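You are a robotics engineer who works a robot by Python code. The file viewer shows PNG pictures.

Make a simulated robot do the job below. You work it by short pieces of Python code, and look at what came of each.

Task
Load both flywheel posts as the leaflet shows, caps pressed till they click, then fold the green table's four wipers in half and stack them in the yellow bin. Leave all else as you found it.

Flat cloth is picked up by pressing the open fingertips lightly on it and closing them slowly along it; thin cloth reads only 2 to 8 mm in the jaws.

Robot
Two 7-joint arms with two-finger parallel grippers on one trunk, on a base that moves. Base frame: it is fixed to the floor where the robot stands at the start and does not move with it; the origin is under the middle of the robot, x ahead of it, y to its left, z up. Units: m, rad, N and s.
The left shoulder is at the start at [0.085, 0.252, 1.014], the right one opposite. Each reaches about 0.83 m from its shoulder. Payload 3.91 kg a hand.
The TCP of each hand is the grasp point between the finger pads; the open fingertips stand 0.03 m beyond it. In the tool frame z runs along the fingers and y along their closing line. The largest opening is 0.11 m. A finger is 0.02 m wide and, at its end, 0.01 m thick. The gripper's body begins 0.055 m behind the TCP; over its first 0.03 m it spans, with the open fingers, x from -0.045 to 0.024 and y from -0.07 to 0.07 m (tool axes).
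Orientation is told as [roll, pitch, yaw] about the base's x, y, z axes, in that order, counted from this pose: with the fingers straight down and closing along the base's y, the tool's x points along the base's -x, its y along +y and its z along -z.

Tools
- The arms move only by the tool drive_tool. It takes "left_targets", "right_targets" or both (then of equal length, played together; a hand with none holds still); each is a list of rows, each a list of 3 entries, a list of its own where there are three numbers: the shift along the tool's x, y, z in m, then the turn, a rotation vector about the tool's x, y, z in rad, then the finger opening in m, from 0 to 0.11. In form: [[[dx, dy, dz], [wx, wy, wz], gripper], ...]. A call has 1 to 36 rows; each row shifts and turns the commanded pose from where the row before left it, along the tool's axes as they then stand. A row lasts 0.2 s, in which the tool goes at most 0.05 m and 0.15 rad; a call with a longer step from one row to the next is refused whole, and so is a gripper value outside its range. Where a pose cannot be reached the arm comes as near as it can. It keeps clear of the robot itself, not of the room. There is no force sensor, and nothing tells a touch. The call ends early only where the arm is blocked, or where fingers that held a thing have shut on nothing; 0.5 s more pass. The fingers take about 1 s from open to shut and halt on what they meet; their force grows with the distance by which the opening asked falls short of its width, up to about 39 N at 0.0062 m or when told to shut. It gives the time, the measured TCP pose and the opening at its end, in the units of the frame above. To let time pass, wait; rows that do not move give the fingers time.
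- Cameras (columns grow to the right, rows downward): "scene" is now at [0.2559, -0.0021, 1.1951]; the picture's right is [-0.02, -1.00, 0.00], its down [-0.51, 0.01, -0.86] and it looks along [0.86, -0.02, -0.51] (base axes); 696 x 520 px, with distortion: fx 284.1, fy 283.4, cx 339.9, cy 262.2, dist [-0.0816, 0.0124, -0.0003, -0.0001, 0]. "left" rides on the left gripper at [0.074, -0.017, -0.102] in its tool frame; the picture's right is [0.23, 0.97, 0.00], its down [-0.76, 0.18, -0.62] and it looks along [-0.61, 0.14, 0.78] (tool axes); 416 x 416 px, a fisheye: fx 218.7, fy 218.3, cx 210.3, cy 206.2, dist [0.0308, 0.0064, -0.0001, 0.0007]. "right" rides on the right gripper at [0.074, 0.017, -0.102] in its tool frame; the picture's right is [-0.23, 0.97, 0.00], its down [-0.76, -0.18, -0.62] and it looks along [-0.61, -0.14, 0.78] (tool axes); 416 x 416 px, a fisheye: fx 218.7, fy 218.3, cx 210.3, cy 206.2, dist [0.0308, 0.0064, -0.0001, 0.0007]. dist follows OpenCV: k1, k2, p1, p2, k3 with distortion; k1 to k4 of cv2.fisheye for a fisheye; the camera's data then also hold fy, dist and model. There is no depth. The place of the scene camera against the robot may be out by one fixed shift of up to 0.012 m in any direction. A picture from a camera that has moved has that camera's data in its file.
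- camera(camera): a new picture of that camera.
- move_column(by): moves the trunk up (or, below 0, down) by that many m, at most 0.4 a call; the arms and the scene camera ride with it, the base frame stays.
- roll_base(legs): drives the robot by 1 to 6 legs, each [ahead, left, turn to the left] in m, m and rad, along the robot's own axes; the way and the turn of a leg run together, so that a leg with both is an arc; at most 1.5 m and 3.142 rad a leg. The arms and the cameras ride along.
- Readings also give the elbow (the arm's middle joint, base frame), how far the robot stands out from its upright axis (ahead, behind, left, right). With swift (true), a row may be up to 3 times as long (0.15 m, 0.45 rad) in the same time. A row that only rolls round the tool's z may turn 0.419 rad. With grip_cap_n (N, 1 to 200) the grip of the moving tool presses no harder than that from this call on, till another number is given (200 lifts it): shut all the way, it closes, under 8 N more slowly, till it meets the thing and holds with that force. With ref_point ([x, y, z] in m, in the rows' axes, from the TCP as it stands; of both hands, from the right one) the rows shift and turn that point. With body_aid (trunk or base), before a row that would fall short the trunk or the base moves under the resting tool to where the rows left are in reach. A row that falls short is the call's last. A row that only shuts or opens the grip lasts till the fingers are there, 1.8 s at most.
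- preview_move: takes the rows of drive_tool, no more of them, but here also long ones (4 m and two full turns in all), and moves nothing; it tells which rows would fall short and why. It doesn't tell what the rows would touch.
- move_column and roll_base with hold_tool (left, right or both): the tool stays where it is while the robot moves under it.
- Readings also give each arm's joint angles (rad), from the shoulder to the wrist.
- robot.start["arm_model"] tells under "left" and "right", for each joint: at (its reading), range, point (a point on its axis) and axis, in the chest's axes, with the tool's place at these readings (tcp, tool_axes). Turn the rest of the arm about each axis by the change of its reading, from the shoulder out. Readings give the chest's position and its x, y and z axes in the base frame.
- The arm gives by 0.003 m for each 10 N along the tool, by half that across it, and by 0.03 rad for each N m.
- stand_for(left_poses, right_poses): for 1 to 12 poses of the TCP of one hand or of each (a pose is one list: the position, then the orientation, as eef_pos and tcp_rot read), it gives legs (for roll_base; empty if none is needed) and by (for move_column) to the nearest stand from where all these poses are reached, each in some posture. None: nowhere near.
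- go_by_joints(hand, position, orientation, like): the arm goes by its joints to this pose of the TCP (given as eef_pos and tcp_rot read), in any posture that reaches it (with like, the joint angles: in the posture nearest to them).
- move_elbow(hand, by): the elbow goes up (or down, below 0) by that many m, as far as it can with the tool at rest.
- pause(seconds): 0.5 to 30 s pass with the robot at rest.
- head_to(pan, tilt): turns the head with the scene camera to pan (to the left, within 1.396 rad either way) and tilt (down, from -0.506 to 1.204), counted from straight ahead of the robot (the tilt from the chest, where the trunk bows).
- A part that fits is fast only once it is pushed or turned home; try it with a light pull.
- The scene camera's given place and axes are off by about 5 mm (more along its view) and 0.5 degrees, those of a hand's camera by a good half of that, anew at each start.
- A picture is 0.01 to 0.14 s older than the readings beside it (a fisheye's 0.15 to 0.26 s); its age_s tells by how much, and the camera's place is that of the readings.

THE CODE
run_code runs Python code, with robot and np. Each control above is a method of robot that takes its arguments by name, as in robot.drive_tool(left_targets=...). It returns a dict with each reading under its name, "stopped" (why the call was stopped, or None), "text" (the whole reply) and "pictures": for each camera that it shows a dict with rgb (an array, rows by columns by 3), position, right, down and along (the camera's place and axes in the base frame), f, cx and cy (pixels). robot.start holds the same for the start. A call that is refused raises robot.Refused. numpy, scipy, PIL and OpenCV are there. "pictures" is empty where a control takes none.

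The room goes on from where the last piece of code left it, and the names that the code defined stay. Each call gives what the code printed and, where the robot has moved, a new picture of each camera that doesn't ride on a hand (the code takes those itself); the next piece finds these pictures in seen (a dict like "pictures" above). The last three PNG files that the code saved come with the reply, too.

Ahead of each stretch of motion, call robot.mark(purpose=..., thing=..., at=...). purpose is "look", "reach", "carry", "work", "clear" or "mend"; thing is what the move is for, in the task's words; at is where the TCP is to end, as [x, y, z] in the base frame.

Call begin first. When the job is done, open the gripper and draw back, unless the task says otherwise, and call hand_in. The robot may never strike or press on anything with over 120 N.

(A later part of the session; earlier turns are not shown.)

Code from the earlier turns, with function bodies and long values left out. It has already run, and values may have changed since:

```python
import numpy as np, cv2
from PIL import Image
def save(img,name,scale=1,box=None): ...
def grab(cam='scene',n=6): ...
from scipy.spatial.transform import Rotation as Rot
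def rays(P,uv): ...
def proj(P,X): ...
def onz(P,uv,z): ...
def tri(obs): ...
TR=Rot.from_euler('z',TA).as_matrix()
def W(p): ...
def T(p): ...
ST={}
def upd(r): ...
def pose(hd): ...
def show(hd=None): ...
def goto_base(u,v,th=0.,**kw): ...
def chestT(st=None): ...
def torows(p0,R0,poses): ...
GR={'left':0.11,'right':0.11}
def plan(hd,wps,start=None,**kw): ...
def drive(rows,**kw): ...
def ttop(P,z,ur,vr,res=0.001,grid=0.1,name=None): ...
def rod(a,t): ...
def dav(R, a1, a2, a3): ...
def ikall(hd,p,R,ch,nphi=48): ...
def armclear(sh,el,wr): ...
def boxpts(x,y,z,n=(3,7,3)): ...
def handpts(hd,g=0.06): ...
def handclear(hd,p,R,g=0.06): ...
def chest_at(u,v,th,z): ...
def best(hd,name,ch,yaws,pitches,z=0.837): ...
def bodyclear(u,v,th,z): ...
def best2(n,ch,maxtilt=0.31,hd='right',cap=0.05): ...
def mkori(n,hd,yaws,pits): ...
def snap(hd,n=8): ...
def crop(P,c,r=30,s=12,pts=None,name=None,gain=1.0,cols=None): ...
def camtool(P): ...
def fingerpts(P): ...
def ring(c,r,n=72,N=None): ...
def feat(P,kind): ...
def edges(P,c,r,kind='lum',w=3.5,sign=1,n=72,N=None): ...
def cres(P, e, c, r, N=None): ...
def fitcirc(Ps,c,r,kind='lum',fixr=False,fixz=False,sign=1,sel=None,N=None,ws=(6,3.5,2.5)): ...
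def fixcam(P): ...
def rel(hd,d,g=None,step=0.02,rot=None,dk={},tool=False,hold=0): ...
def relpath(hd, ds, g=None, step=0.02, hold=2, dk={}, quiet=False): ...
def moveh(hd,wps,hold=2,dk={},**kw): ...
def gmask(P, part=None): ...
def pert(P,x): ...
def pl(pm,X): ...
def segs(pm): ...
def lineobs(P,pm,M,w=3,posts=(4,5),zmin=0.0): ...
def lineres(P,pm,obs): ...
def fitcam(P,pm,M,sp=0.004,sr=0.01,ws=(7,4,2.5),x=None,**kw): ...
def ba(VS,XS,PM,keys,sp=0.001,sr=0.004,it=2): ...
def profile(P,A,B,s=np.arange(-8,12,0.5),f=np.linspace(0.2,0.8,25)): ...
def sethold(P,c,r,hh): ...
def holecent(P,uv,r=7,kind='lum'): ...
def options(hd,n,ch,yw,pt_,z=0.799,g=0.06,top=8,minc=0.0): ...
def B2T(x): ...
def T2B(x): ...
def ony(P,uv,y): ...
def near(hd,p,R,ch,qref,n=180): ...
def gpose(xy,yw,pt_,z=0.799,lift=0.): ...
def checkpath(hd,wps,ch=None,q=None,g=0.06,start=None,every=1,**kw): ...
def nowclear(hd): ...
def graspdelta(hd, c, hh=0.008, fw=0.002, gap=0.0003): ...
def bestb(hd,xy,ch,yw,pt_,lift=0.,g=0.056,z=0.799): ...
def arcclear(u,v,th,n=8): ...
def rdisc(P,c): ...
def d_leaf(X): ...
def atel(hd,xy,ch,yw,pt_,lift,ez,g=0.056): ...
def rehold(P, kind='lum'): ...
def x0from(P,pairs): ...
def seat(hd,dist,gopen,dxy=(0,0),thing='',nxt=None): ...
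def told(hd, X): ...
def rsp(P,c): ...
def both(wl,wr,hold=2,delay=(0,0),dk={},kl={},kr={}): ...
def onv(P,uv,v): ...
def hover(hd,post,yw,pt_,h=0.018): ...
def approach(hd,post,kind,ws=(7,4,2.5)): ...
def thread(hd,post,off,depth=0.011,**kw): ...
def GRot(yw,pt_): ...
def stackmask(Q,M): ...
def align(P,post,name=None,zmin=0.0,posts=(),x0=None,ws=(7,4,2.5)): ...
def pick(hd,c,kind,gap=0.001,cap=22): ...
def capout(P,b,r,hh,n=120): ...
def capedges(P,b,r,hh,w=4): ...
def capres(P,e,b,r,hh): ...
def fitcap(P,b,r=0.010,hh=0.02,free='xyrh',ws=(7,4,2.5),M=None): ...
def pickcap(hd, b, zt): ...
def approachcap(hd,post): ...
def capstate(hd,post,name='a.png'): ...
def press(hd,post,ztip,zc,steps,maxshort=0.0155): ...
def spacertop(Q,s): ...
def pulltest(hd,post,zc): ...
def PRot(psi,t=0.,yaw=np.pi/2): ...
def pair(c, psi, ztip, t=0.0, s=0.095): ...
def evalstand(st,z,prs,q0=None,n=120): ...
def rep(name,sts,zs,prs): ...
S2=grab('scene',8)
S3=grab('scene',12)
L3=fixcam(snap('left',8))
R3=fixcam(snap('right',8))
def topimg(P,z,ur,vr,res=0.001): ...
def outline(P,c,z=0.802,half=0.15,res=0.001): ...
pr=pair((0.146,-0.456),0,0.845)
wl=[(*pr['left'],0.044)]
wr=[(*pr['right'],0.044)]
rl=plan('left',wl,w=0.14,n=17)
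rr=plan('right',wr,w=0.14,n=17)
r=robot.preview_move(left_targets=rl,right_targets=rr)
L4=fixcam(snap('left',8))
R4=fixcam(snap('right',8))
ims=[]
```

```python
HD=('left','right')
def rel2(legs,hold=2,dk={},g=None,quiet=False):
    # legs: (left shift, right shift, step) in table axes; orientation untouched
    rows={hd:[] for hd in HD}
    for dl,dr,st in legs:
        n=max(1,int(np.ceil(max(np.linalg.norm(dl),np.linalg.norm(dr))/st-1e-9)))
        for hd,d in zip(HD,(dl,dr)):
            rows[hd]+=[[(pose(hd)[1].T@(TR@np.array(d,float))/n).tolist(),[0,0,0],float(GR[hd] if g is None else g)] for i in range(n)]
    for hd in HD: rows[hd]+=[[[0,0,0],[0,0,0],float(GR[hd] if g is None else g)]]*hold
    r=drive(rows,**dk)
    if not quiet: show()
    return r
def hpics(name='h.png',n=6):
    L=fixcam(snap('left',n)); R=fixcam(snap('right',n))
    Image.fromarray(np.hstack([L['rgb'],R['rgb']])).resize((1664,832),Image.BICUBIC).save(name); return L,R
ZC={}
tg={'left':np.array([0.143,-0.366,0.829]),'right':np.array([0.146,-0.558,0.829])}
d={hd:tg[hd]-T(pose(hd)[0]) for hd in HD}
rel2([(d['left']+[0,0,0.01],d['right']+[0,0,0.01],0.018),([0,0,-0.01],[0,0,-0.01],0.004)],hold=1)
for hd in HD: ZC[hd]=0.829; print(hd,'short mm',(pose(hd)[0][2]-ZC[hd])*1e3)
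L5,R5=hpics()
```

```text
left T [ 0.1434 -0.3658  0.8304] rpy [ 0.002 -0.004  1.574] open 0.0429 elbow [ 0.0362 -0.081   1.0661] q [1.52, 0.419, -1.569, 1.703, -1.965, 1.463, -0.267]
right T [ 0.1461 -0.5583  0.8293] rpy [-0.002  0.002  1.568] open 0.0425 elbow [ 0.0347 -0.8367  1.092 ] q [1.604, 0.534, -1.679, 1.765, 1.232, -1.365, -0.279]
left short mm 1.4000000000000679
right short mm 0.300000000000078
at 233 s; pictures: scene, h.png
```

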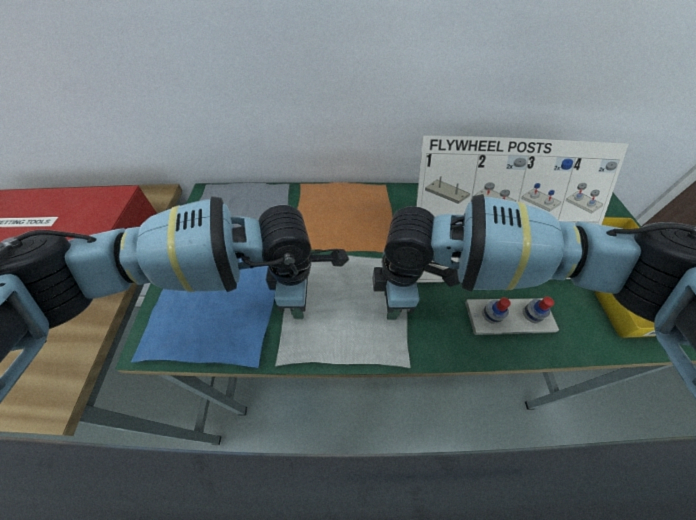

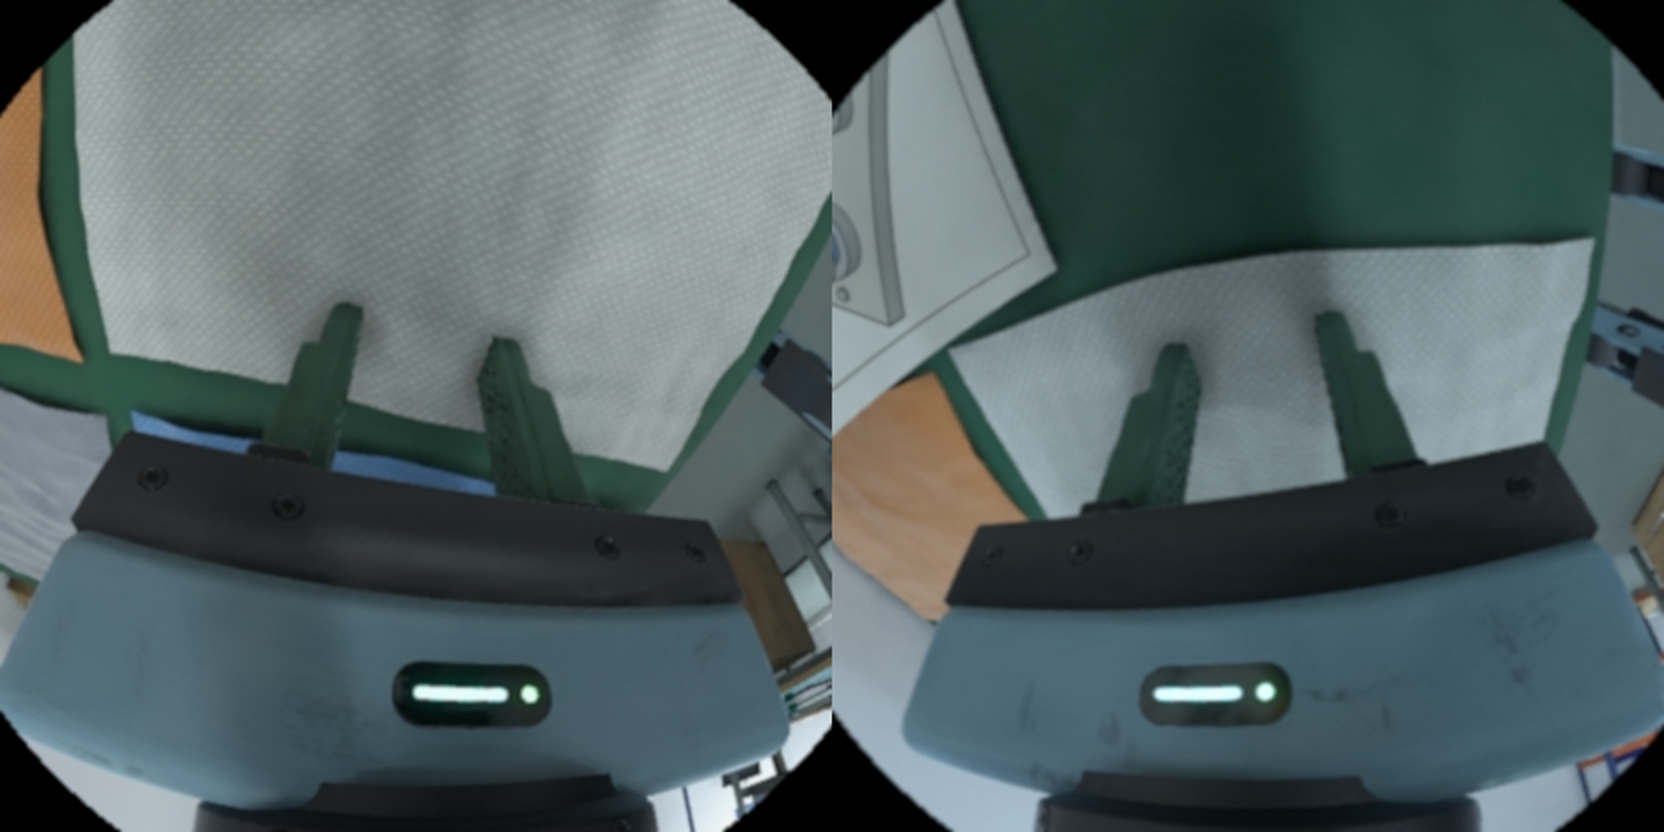

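```python
rel2([([0,0,-0.0007],[0,0,-0.002],0.003)],hold=1)
ZC['left']-=0.0007; ZC['right']-=0.002
for hd in HD: print(hd,'short mm',(pose(hd)[0][2]-ZC[hd])*1e3)
```

```text
left T [ 0.1434 -0.3658  0.8303] rpy [ 0.002 -0.004  1.572] open 0.0429 elbow [ 0.0362 -0.081   1.0661] q [1.52, 0.419, -1.569, 1.703, -1.965, 1.463, -0.269]
right T [ 0.1463 -0.558   0.8287] rpy [-0.002  0.002  1.568] open 0.0425 elbow [ 0.0347 -0.8367  1.092 ] q [1.602, 0.534, -1.677, 1.763, 1.232, -1.363, -0.283]
left short mm 2.000000000000113
right short mm 1.7000000000000348
at 234 s; pictures: scene
```

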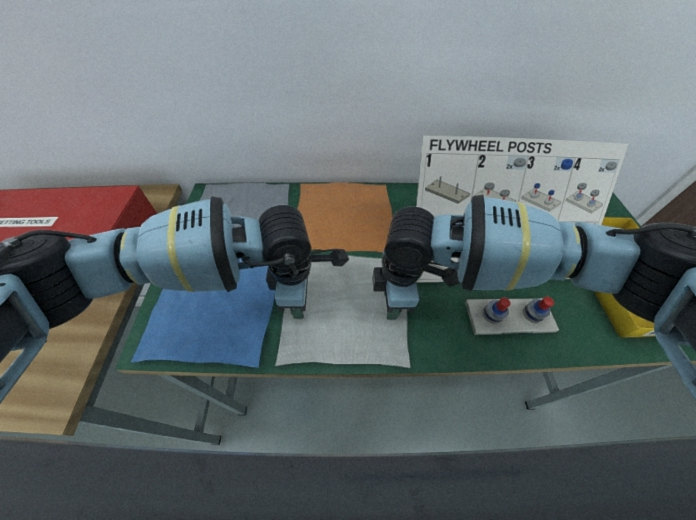

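```python
def pinch(g0=0.044):
    gs=list(np.arange(g0-0.005,0.0125,-0.005))+[0.0,0.0]
    r=drive({hd:[[[0,0,0],[0,0,0],float(g)] for g in gs] for hd in HD}); show(); return r
pinch()
L6,R6=hpics()
S6=grab('scene',8); ttop(S6,0.802,(-0.05,0.35),(-0.65,-0.25),res=0.0005,grid=0.05,name='b.png')
```

```text
left T [ 0.143  -0.3662  0.8305] rpy [-0.004  0.003  1.572] open 0.002 elbow [ 0.0353 -0.0796  1.065 ] q [1.518, 0.422, -1.567, 1.71, -1.97, 1.456, -0.267]
right T [ 0.1459 -0.5579  0.8286] rpy [ 0.002 -0.002  1.572] open 0.002 elbow [ 0.0346 -0.8366  1.091 ] q [1.6, 0.534, -1.676, 1.761, 1.236, -1.363, -0.288]
at 238 s; pictures: scene, h.png, b.png
```

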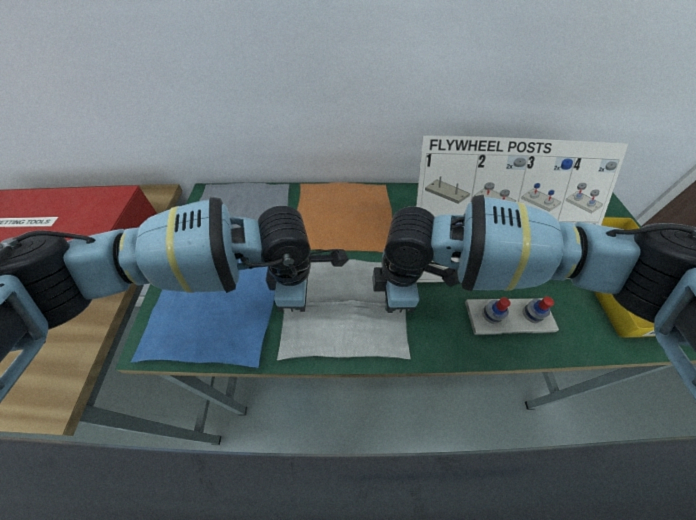

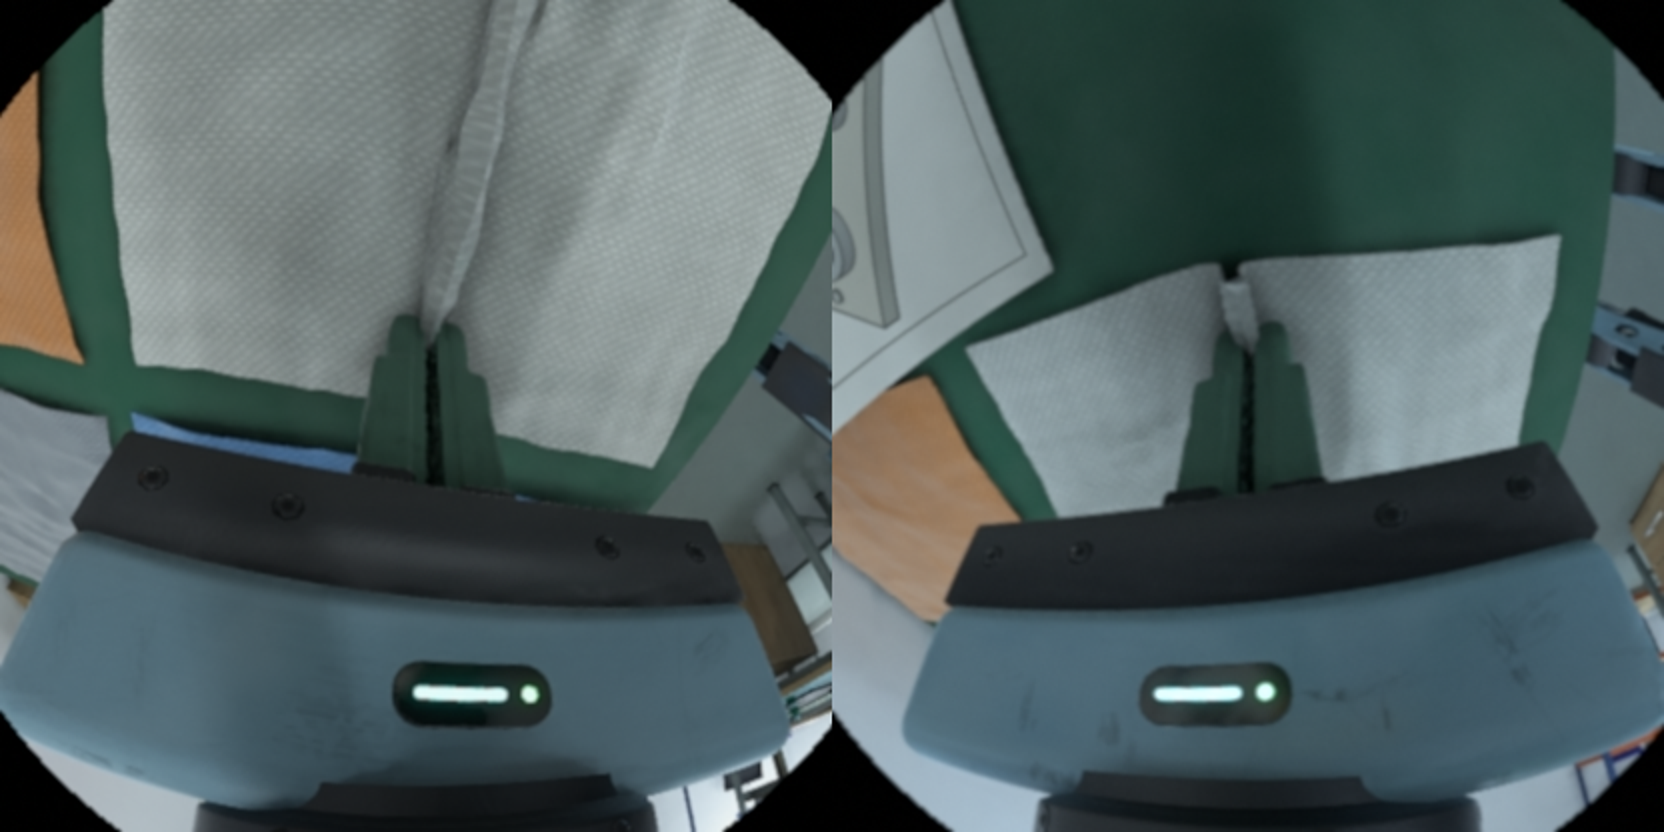

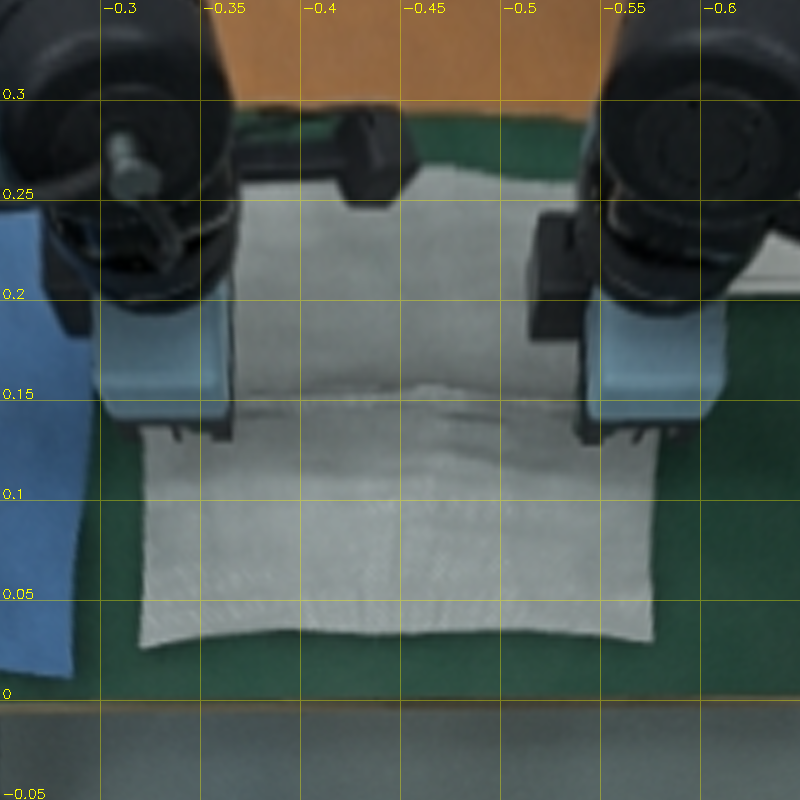

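```python
def tip(hd):
    p,R=pose(hd); return T(p+R[:,2]*0.03)
def pairnow():
    a,b=tip('left'),tip('right'); d=a-b; return (a+b)/2,np.arctan2(-d[0],d[1]),np.linalg.norm(d[:2])/2
def pairmove(keys,g=None,v=0.04,w=0.12,hold=2,dk={},ease=True,dry=False,quiet=False,s=None):
    # keys: (centre u, v, tip z, psi, tilt[, speed per row]); both hands move as one rigid pair
    c0,psi0,s0=pairnow(); R0=TR.T@pose('right')[1]; n0=np.array([np.cos(psi0),np.sin(psi0),0]); t0=np.arctan2(R0[:,2]@n0,-R0[2,2])
    K=[np.r_[c0,psi0,t0]]+[np.array(k[:5],float) for k in keys]; s=s or s0
    # each hand's own small offsets from the ideal pair fade out over the first leg
    d=[max((np.linalg.norm(K[i+1][:3]-K[i][:3])+0.1*abs(K[i+1][3]-K[i][3]))/(keys[i][5] if len(keys[i])>5 else v),np.linalg.norm(K[i+1][3:]-K[i][3:])/w,1e-6) for i in range(len(keys))]
    c=np.r_[0,np.cumsum(d)]; N=max(1,int(np.ceil(c[-1]+(1 if ease and c[-1]>1.5 else 0)))); wg=np.ones(N)
    if ease and N>=3: wg[0]=wg[-1]=0.5
    ss=np.cumsum(wg)/wg.sum()*c[-1]; K=np.array(K); id0=pair(K[0][:2],K[0][3],K[0][2],K[0][4],s0); rows={}; PS={}
    for hd in HD:
        p0,R0=pose(hd); dp=p0-id0[hd][0]; dr=Rot.from_matrix(id0[hd][1].T@R0).as_rotvec(); ps=[]
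        for x in ss:
            k=[np.interp(x,c,K[:,j]) for j in range(5)]; f=max(0,1-x/c[1]); p,R=pair(k[:2],k[3],k[2],k[4],s0+(s-s0)*x/c[-1])[hd]
            ps.append((p+dp*f,R@Rot.from_rotvec(dr*f).as_matrix(),GR[hd] if g is None else GR[hd]+(g-GR[hd])*x/c[-1]))
        rows[hd]=torows(p0,R0,ps); rows[hd]+=[[[0,0,0],[0,0,0],rows[hd][-1][2]]]*hold; PS[hd]=ps
    if dry:
        for hd in HD:
            q=np.array(ST[hd+'_joint angles']); m=[]
            for p,R,gg in PS[hd]:
                x=near(hd,p,R,chestT(),q,180)
                if x is None: print(hd,'out of reach',T(p)); continue
                q=x[0]; m.append([*handclear(hd,p,R,max(gg,0.02)),x[2][0],x[2][1],x[3]])
            print(hd,len(rows[hd]),'min hand leaf/wall, arm leaf/wall, joint',np.round(np.min(m,0),3),np.round(q,2))
        print(robot.preview_move(left_targets=rows['left'][:36],right_targets=rows['right'][:36])['text']); return rows
    for i in range(0,len(rows['left']),36):
        r=drive({hd:x[i:i+36] for hd,x in rows.items()},**dk)
        if r['stopped']: break
    if not quiet: show()
    return r
c,psi,s=pairnow(); print(c,psi,s)
robot.mark(purpose='work',thing='fold the white wiper in half',at=W([c[0]-0.02,c[1],1.03]).tolist())
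pairmove([(c[0],c[1],0.83,psi,0,0.015),(c[0],c[1],0.94,psi,0,0.028),(c[0]-0.02,c[1],1.0,psi,0.25,0.028)],hold=3)
L7,R7=hpics()
S7=grab('scene',8); save(S7['rgb'],'s.png',5,(230,150,470,380))
```

```text
[ 0.1445 -0.462   0.7996] 0.014276992799985653 0.09576403369715811
left T [ 0.1168 -0.3666  1.0277] rpy [-0.242  0.     1.584] open 0.002 elbow [ 0.0547 -0.0635  1.1611] q [1.815, 0.473, -1.384, 2.105, -1.838, 1.747, 0.014]
right T [ 0.1184 -0.5579  1.0283] rpy [-0.251  0.003  1.583] open 0.002 elbow [ 0.0384 -0.8637  1.1911] q [1.918, 0.627, -1.489, 2.18, 1.354, -1.635, -0.04]
at 241 s; pictures: scene, h.png, s.png
```

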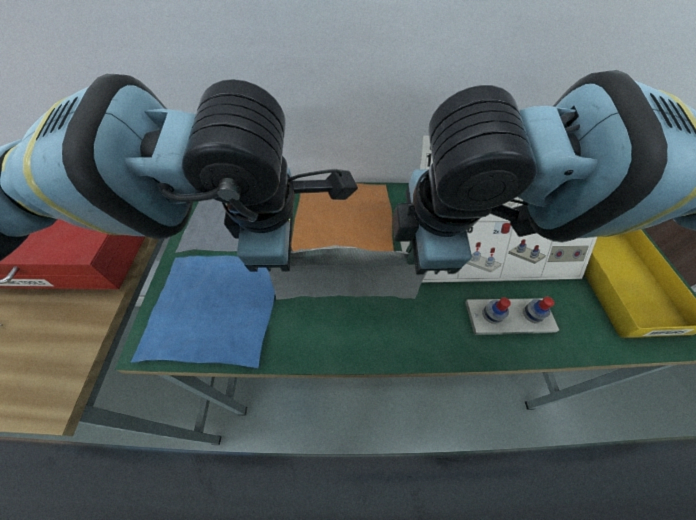

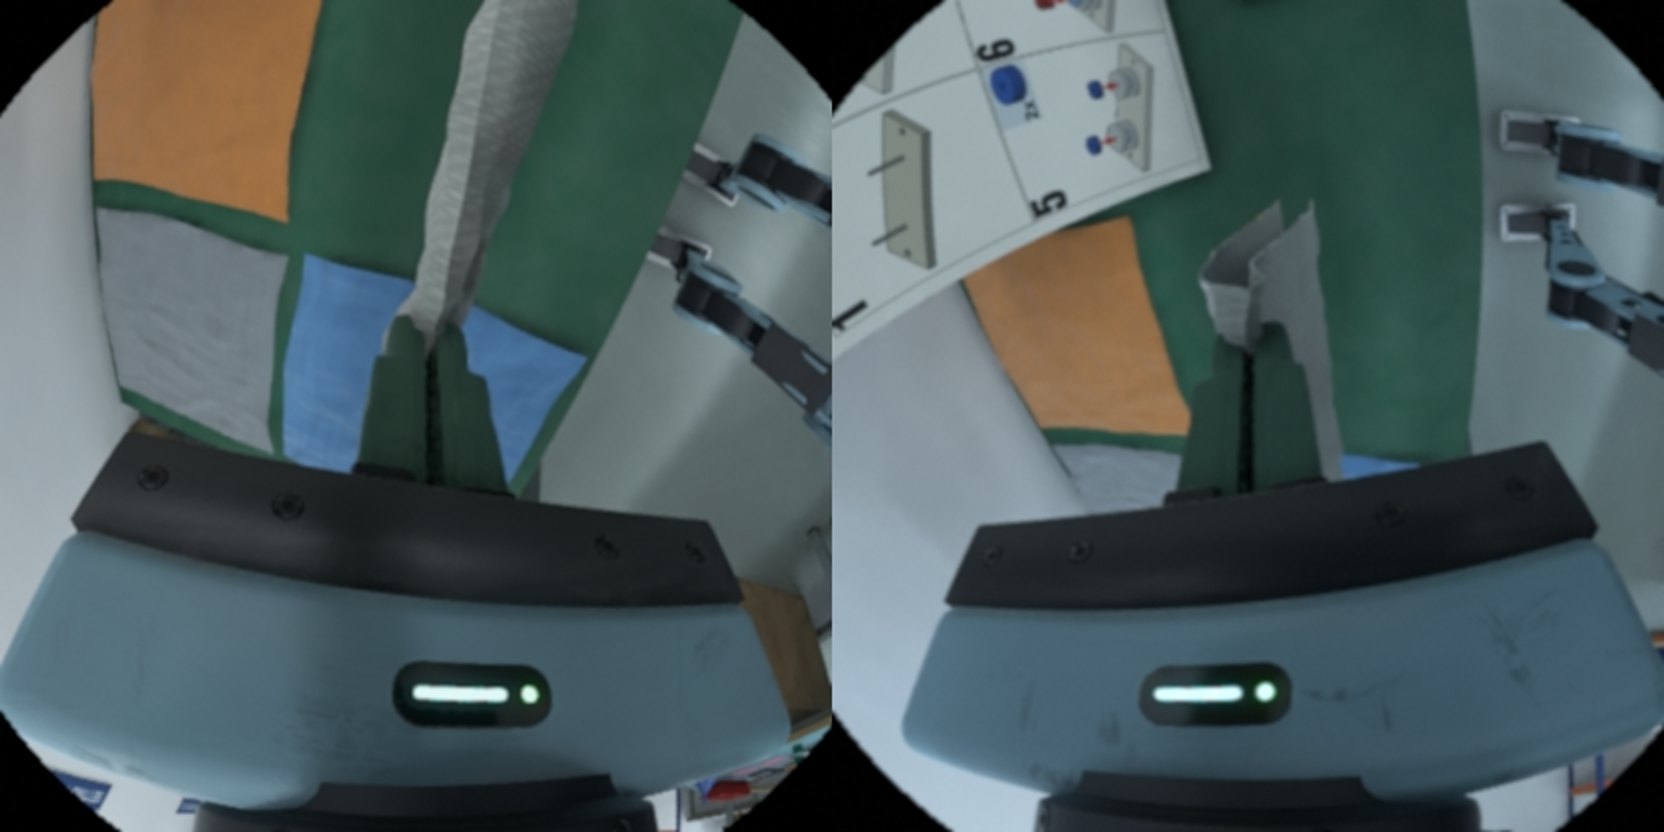

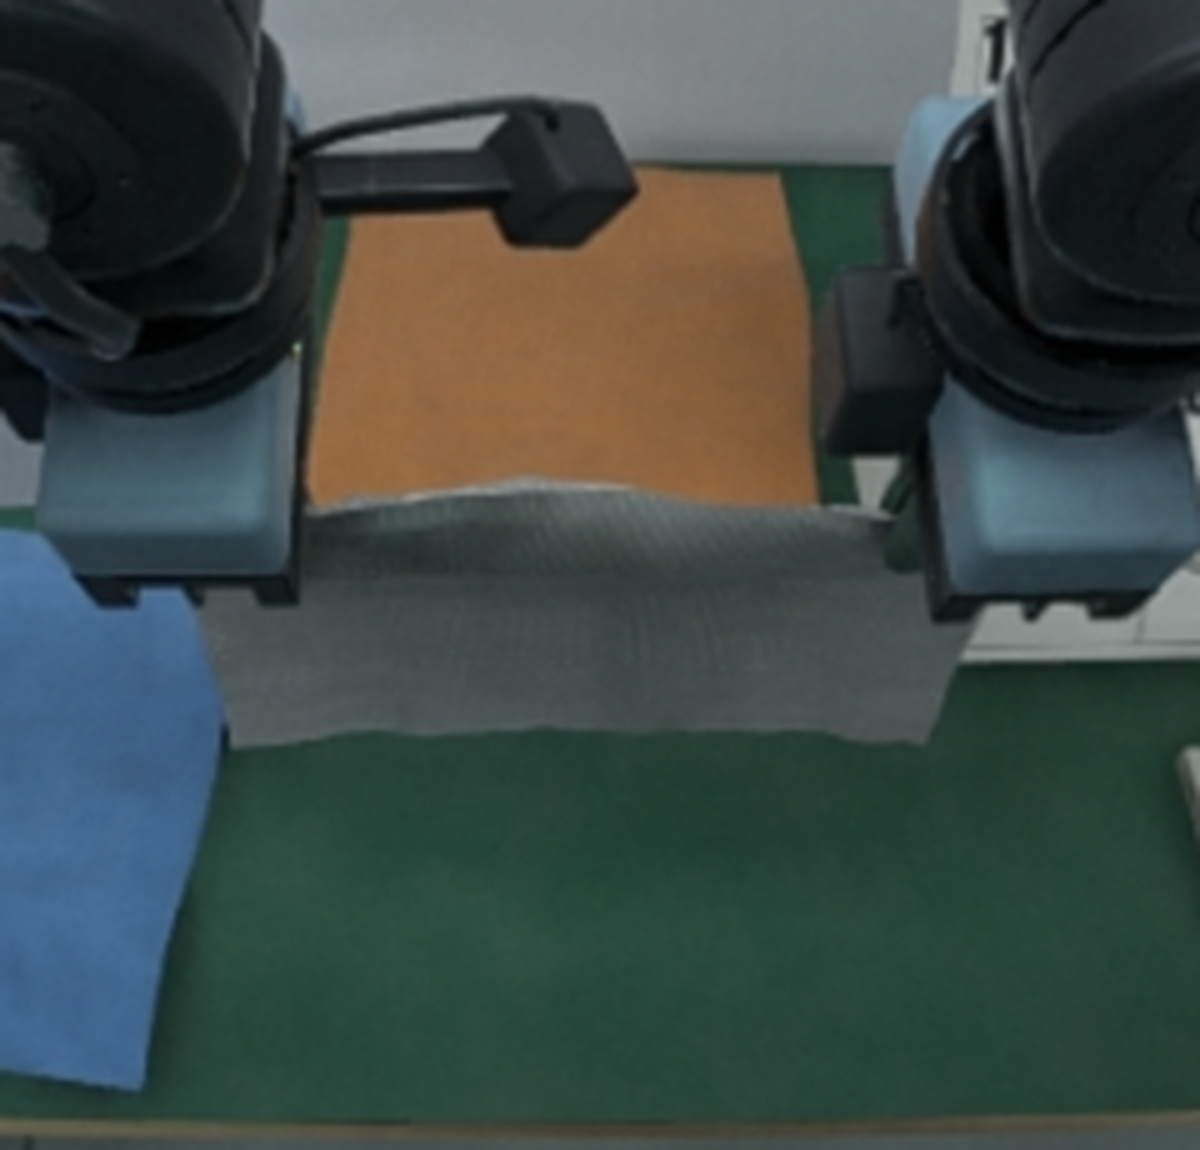

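```python
try:
    X=tri([(S7,(415-0.4,298.6-0.4)),(R7,(240-0.25,100-0.25))]); print(X)
except Exception as e: print(e)
print(tip('left'),tip('right'))
robot.mark(purpose='look',thing='the way to the yellow bin',at=pose('right')[0].tolist())
r=upd(robot.head_to(pan=-1.35,tilt=0.6))
S8=grab('scene',6); save(S8['rgb'],'s.png',2)
ttop(S8,0.0,(-1.2,0.8),(-2.8,-0.6),res=0.0025,grid=0.2,name='b.png')
```

```text
(array([ 0.6237, -0.1607,  0.8798]), [array([0.3, 0.3]), array([-0.5,  0.5])])
[ 0.124  -0.3665  0.9986] [ 0.1259 -0.5579  0.9992]
at 242 s; pictures: scene, s.png, b.png
```

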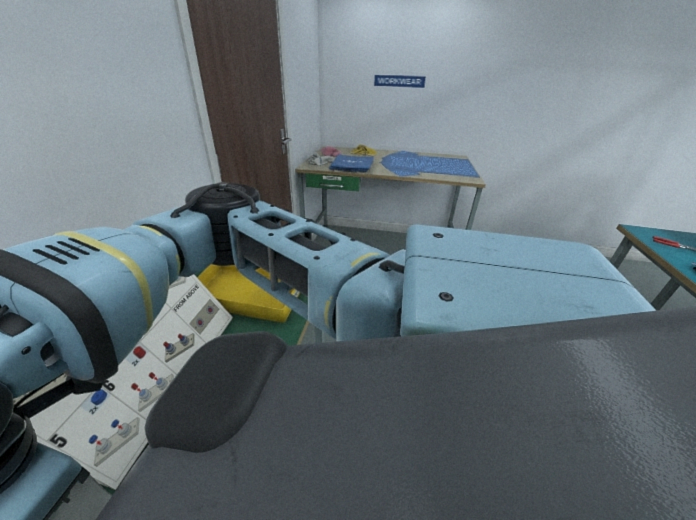

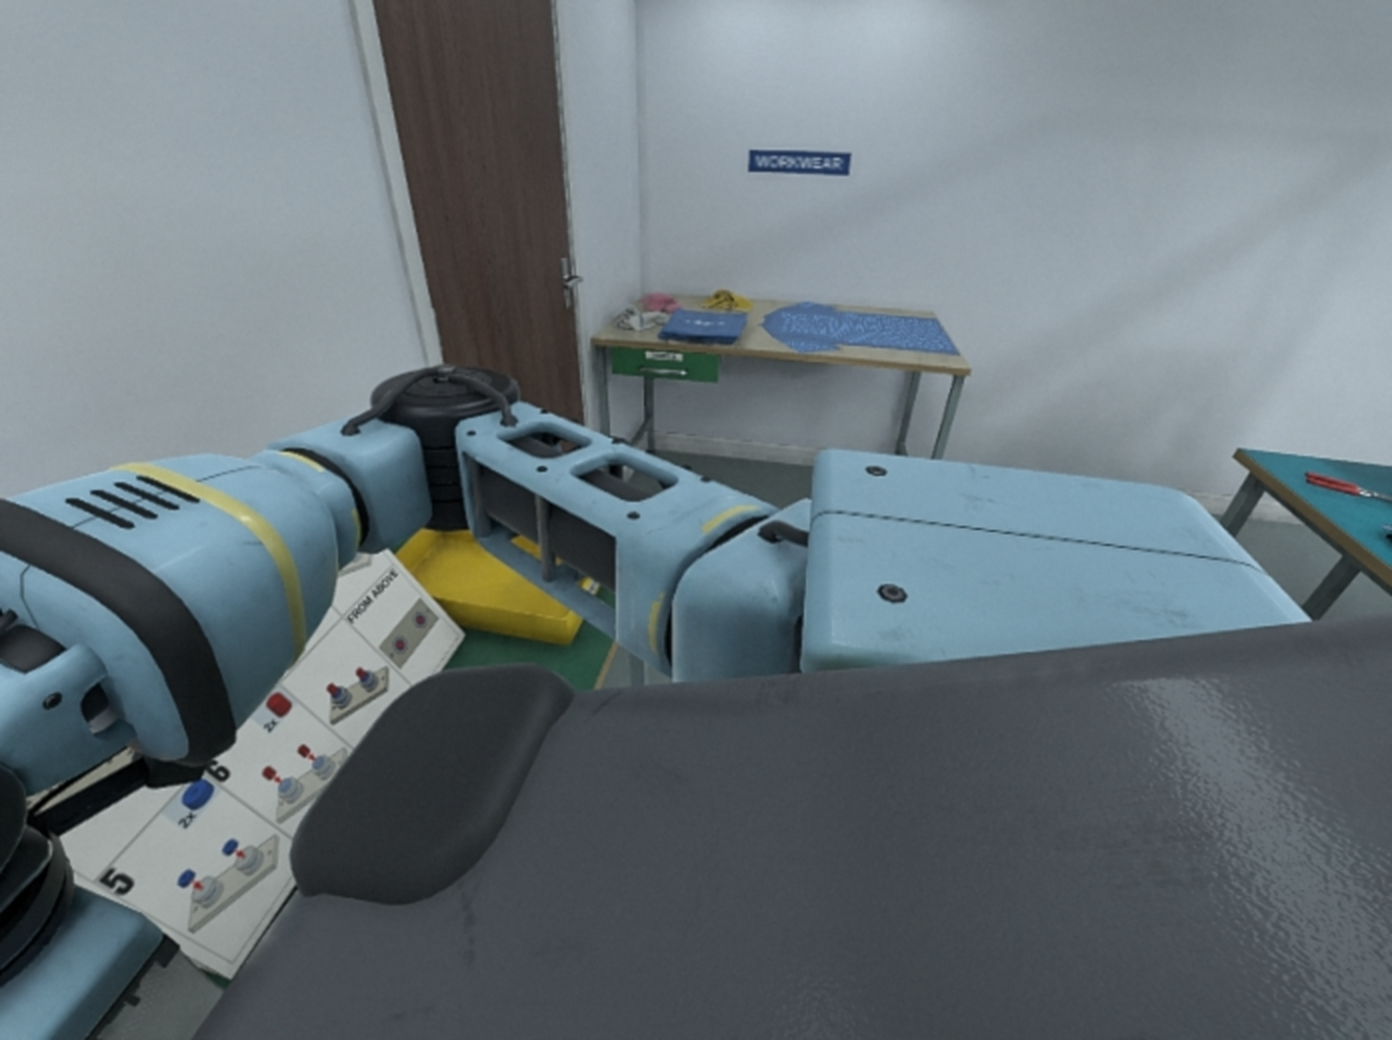

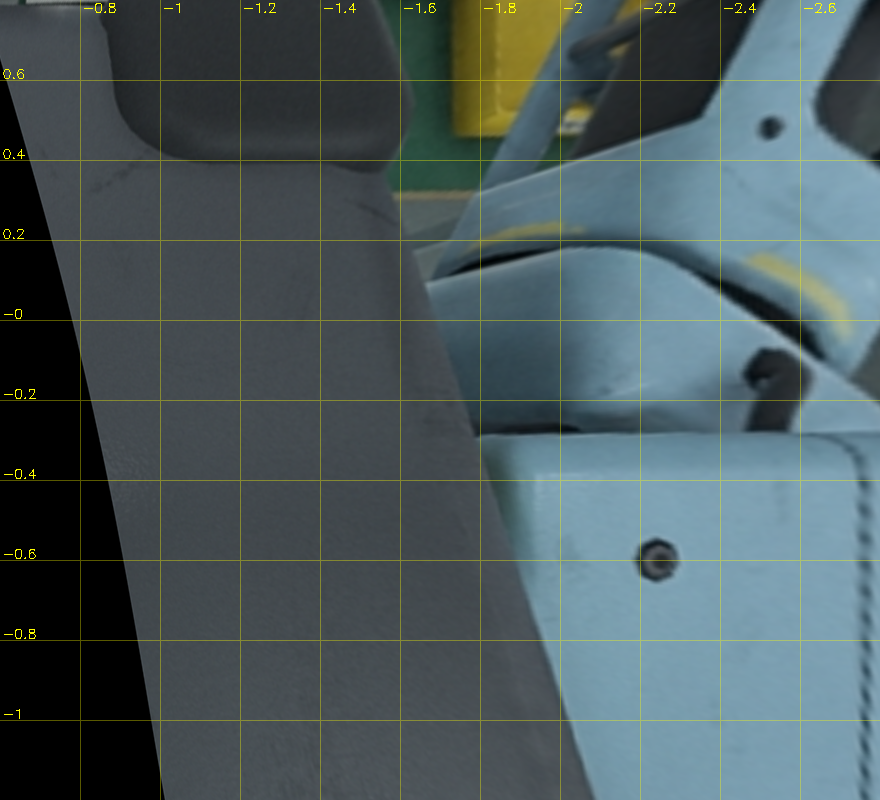

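```python
for z in(0.7,0.8,0.9):
    print(z,'teal corner',T(onz(S8,(1237/2,452/2),z)),'teal edge',T(onz(S8,(1390/2,580/2),z)),'work table',T(onz(S8,(594/2,340/2),z)),T(onz(S8,(970/2,372/2),z)))
d=rays(S8,(572/2,280/2))[0]; dt=d@TR; o=T(S8['position']); print('door handle',o+dt*(0.52-o[0])/dt[0])
print(T([0.6237,-0.1607,0.8798]))
ims=[]
for P in(R3,S2):
    im,us,vs=topimg(P,0.0,(-1.2,0.8),(-2.6,-0.6),0.003); im=im.copy()
    for u in np.arange(-1.2,0.81,0.4): cv2.line(im,(0,int((0.8-u)/0.003)),(im.shape[1],int((0.8-u)/0.003)),(255,255,0),1); cv2.putText(im,'%.1f'%u,(2,int((0.8-u)/0.003)-2),0,0.5,(255,255,0))
    for v in np.arange(-2.6,-0.59,0.4): cv2.line(im,(int((-0.6-v)/0.003),0),(int((-0.6-v)/0.003),im.shape[0]),(255,255,0),1); cv2.putText(im,'%.1f'%v,(int((-0.6-v)/0.003)+2,14),0,0.5,(255,255,0))
    ims.append(im)
Image.fromarray(np.hstack(ims)).save('b.png')
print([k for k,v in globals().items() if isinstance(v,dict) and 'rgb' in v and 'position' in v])
```

```text
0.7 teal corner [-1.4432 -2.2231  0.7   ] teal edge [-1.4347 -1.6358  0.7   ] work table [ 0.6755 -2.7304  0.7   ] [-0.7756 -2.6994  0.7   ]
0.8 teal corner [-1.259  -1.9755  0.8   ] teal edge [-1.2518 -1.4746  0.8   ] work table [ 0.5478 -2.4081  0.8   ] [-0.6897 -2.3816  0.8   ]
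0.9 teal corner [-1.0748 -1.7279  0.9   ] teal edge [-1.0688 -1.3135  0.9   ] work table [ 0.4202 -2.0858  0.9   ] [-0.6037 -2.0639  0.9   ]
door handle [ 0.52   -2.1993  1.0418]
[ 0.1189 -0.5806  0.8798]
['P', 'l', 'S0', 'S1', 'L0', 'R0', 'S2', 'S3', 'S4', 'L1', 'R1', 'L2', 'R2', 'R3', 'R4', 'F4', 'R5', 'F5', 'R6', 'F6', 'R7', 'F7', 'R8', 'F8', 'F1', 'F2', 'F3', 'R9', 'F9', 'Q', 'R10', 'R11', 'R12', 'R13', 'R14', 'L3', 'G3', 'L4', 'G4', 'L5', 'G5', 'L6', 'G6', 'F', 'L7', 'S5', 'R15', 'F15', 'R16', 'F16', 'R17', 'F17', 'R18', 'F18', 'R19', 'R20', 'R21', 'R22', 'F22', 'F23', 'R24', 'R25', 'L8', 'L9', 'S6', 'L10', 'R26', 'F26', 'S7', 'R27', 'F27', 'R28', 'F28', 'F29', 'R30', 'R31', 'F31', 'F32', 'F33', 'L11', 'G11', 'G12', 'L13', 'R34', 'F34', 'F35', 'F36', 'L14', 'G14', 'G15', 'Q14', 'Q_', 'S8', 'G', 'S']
at 242 s; pictures: b.png
```

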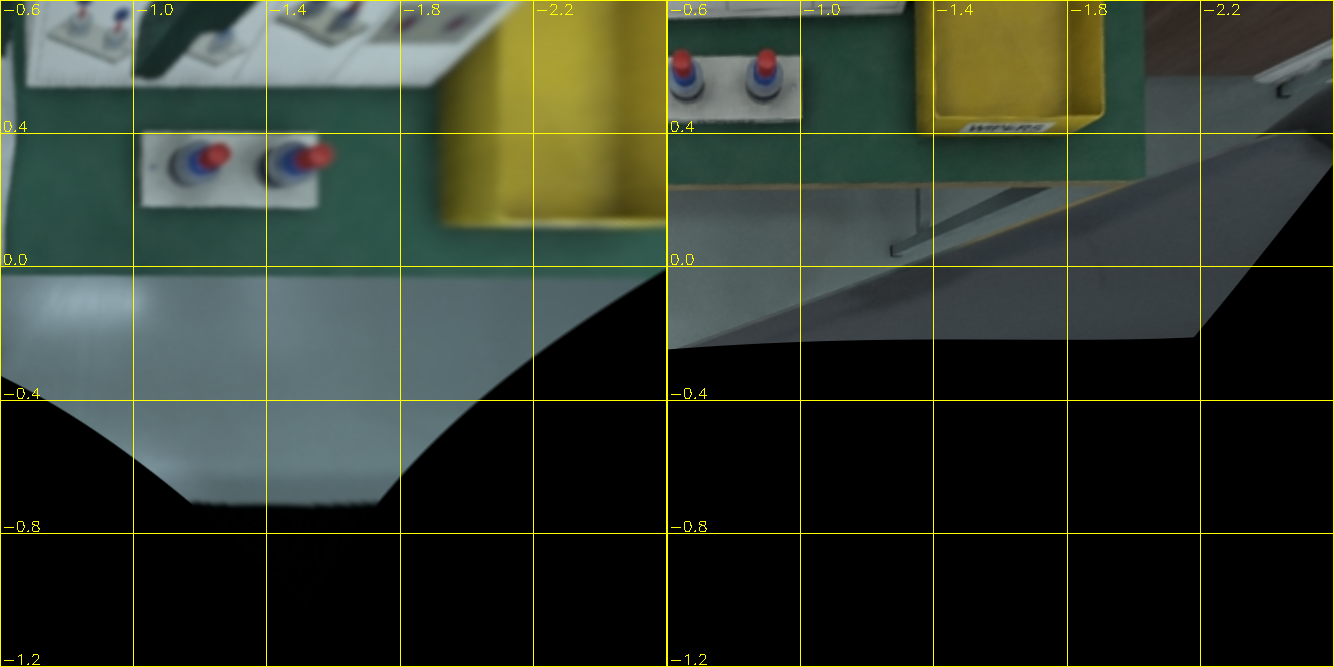

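```python
qn={hd:np.array(ST[hd+'_joint angles']) for hd in HD}
for st in[(-0.12,-1.62,1.05),(-0.15,-1.62,1.05),(-0.12,-1.62,1.15),(-0.12,-1.58,1.05),(-0.15,-1.58,1.0),(-0.10,-1.65,1.1)]:
    prs=[pair((st[0]+0.425*np.cos(st[2])+(0.223-st[0]-0.425*np.cos(st[2]))*f,st[1]+0.425*np.sin(st[2])+(-1.09-st[1]-0.425*np.sin(st[2]))*f),st[2]+(np.pi/2-st[2])*f,1.0,0.25+0.25*f) for f in np.linspace(0,1,6)]+[pair((0.223,-1.07),np.pi/2,0.93,0.5),pair((0.223,-1.12),np.pi/2,0.86,0.5),pair((0.223,-1.17),np.pi/2,0.815,0.45)]
    o=evalstand(st,1.2,prs,qn,120); print(st,None if o is None else [(np.round(o[hd][0],2),np.round(o[hd][1],2)) for hd in HD])
arcclear(-0.12,-1.62,1.05)
```

```text
(-0.12, -1.62, 1.05) [(array([0.24, 0.39, 0.2 ]), array([ 1.56,  0.1 , -1.63,  1.49, -2.38,  1.62,  0.39])), (array([0.13, 0.11, 0.36]), array([ 1.6 ,  0.62, -1.57,  1.49,  1.08, -0.93, -1.1 ]))]
(-0.15, -1.62, 1.05) [(array([0.24, 0.39, 0.21]), array([ 1.59,  0.01, -1.65,  1.35, -2.34,  1.57,  0.36])), (array([0.13, 0.13, 0.36]), array([ 1.6 ,  0.64, -1.55,  1.43,  1.14, -0.91, -1.2 ]))]
(-0.12, -1.62, 1.15) [(array([0.24, 0.39, 0.23]), array([ 1.6 , -0.02, -1.68,  1.37, -2.34,  1.55,  0.33])), (array([0.13, 0.09, 0.36]), array([ 1.53,  0.77, -1.49,  1.61,  1.02, -0.96, -1.04]))]
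(-0.12, -1.58, 1.05) [(array([0.24, 0.39, 0.16]), array([ 1.54,  0.07, -1.64,  1.55, -2.39,  1.68,  0.47])), (array([0.13, 0.09, 0.36]), array([ 1.59,  0.73, -1.59,  1.66,  1.03, -0.93, -1.02]))]
(-0.15, -1.58, 1.0) [(array([0.24, 0.39, 0.15]), array([ 1.57,  0.04, -1.65,  1.47, -2.35,  1.65,  0.48])), (array([0.13, 0.13, 0.36]), array([ 1.57,  0.68, -1.54,  1.54,  1.1 , -0.93, -1.18]))]
(-0.1, -1.65, 1.1) [(array([0.24, 0.39, 0.22]), array([ 1.56,  0.12, -1.6 ,  1.46, -2.39,  1.58,  0.29])), (array([0.13, 0.09, 0.36]), array([ 1.64,  0.59, -1.63,  1.46,  1.09, -0.91, -1.03]))]
[-0.35 -0.59] 0.14 [0.26 0.53] [ 0.06 -0.46  1.03] 0.247 0.353 [ 0.08 -0.65  1.03] 0.191 0.285
[-0.37 -0.74] 0.27 [0.27 0.42] [ 0.01 -0.56  1.03] 0.255 0.374 [ 0.06 -0.75  1.03] 0.21 0.273
[-0.38 -0.9 ] 0.4 [0.25 0.31] [-0.03 -0.67  1.03] 0.283 0.4 [ 0.05 -0.85  1.03] 0.219 0.275
[-0.37 -1.05] 0.53 [0.22 0.2 ] [-0.04 -0.78  1.03] 0.299 0.415 [ 0.05 -0.95  1.03] 0.216 0.271
[-0.33 -1.21] 0.66 [0.17 0.11] [-0.05 -0.89  1.03] 0.304 0.416 [ 0.07 -1.05  1.03] 0.204 0.277
[-0.28 -1.35] 0.79 [0.18 0.08] [-0.04 -1.01  1.03] 0.296 0.405 [ 0.1  -1.14  1.03] 0.213 0.256
[-0.21 -1.49] 0.92 [0.22 0.12] [-0.02 -1.12  1.03] 0.29 0.4 [ 0.14 -1.23  1.03] 0.248 0.181
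[-0.12 -1.62] 1.05 [0.28 0.17] [ 0.02 -1.22  1.03] 0.31 0.412 [ 0.19 -1.32  1.03] 0.288 0.098
at 242 s; pictures: none, as the robot has not moved
```

```python
robot.mark(purpose='carry',thing='folded white wiper to the yellow bin',at=W([0.32,-1.16,0.845]).tolist())
r=upd(robot.head_to(pan=-0.1,tilt=0.85))
BINST=(-0.13,-1.62,1.05)
goto_base(*BINST); show(); nowclear('right')
S9=grab('scene',10); save(S9['rgb'],'s.png',2)
L9,R9=hpics()
ttop(S9,0.85,(0.0,0.5),(-1.32,-0.92),res=0.0005,grid=0.05,name='a.png')
```

```text
stopped None
base [-0.1408 -1.6124  0.    ] 1.033 chest [-0.1241 -1.585   1.1991] [ 0.2423  0.9038 -0.3528] [-0.45, 0.065] [0.46, 0.28, 0.44, 0.48]
left T [ 0.0119 -1.2146  1.0276] rpy [-0.243  0.     2.609] open 0.002 elbow [-0.2795 -1.111   1.1611] q [1.815, 0.473, -1.384, 2.105, -1.84, 1.747, 0.012]
right T [ 0.1761 -1.3126  1.0282] rpy [-0.251  0.005  2.607] open 0.002 elbow [ 0.3966 -1.5399  1.1911] q [1.918, 0.627, -1.489, 2.18, 1.353, -1.634, -0.038]
clear arm [0.369 0.116 0.247] hand [0.291 0.319]
at 255 s; pictures: scene, s.png, h.png, a.png
```

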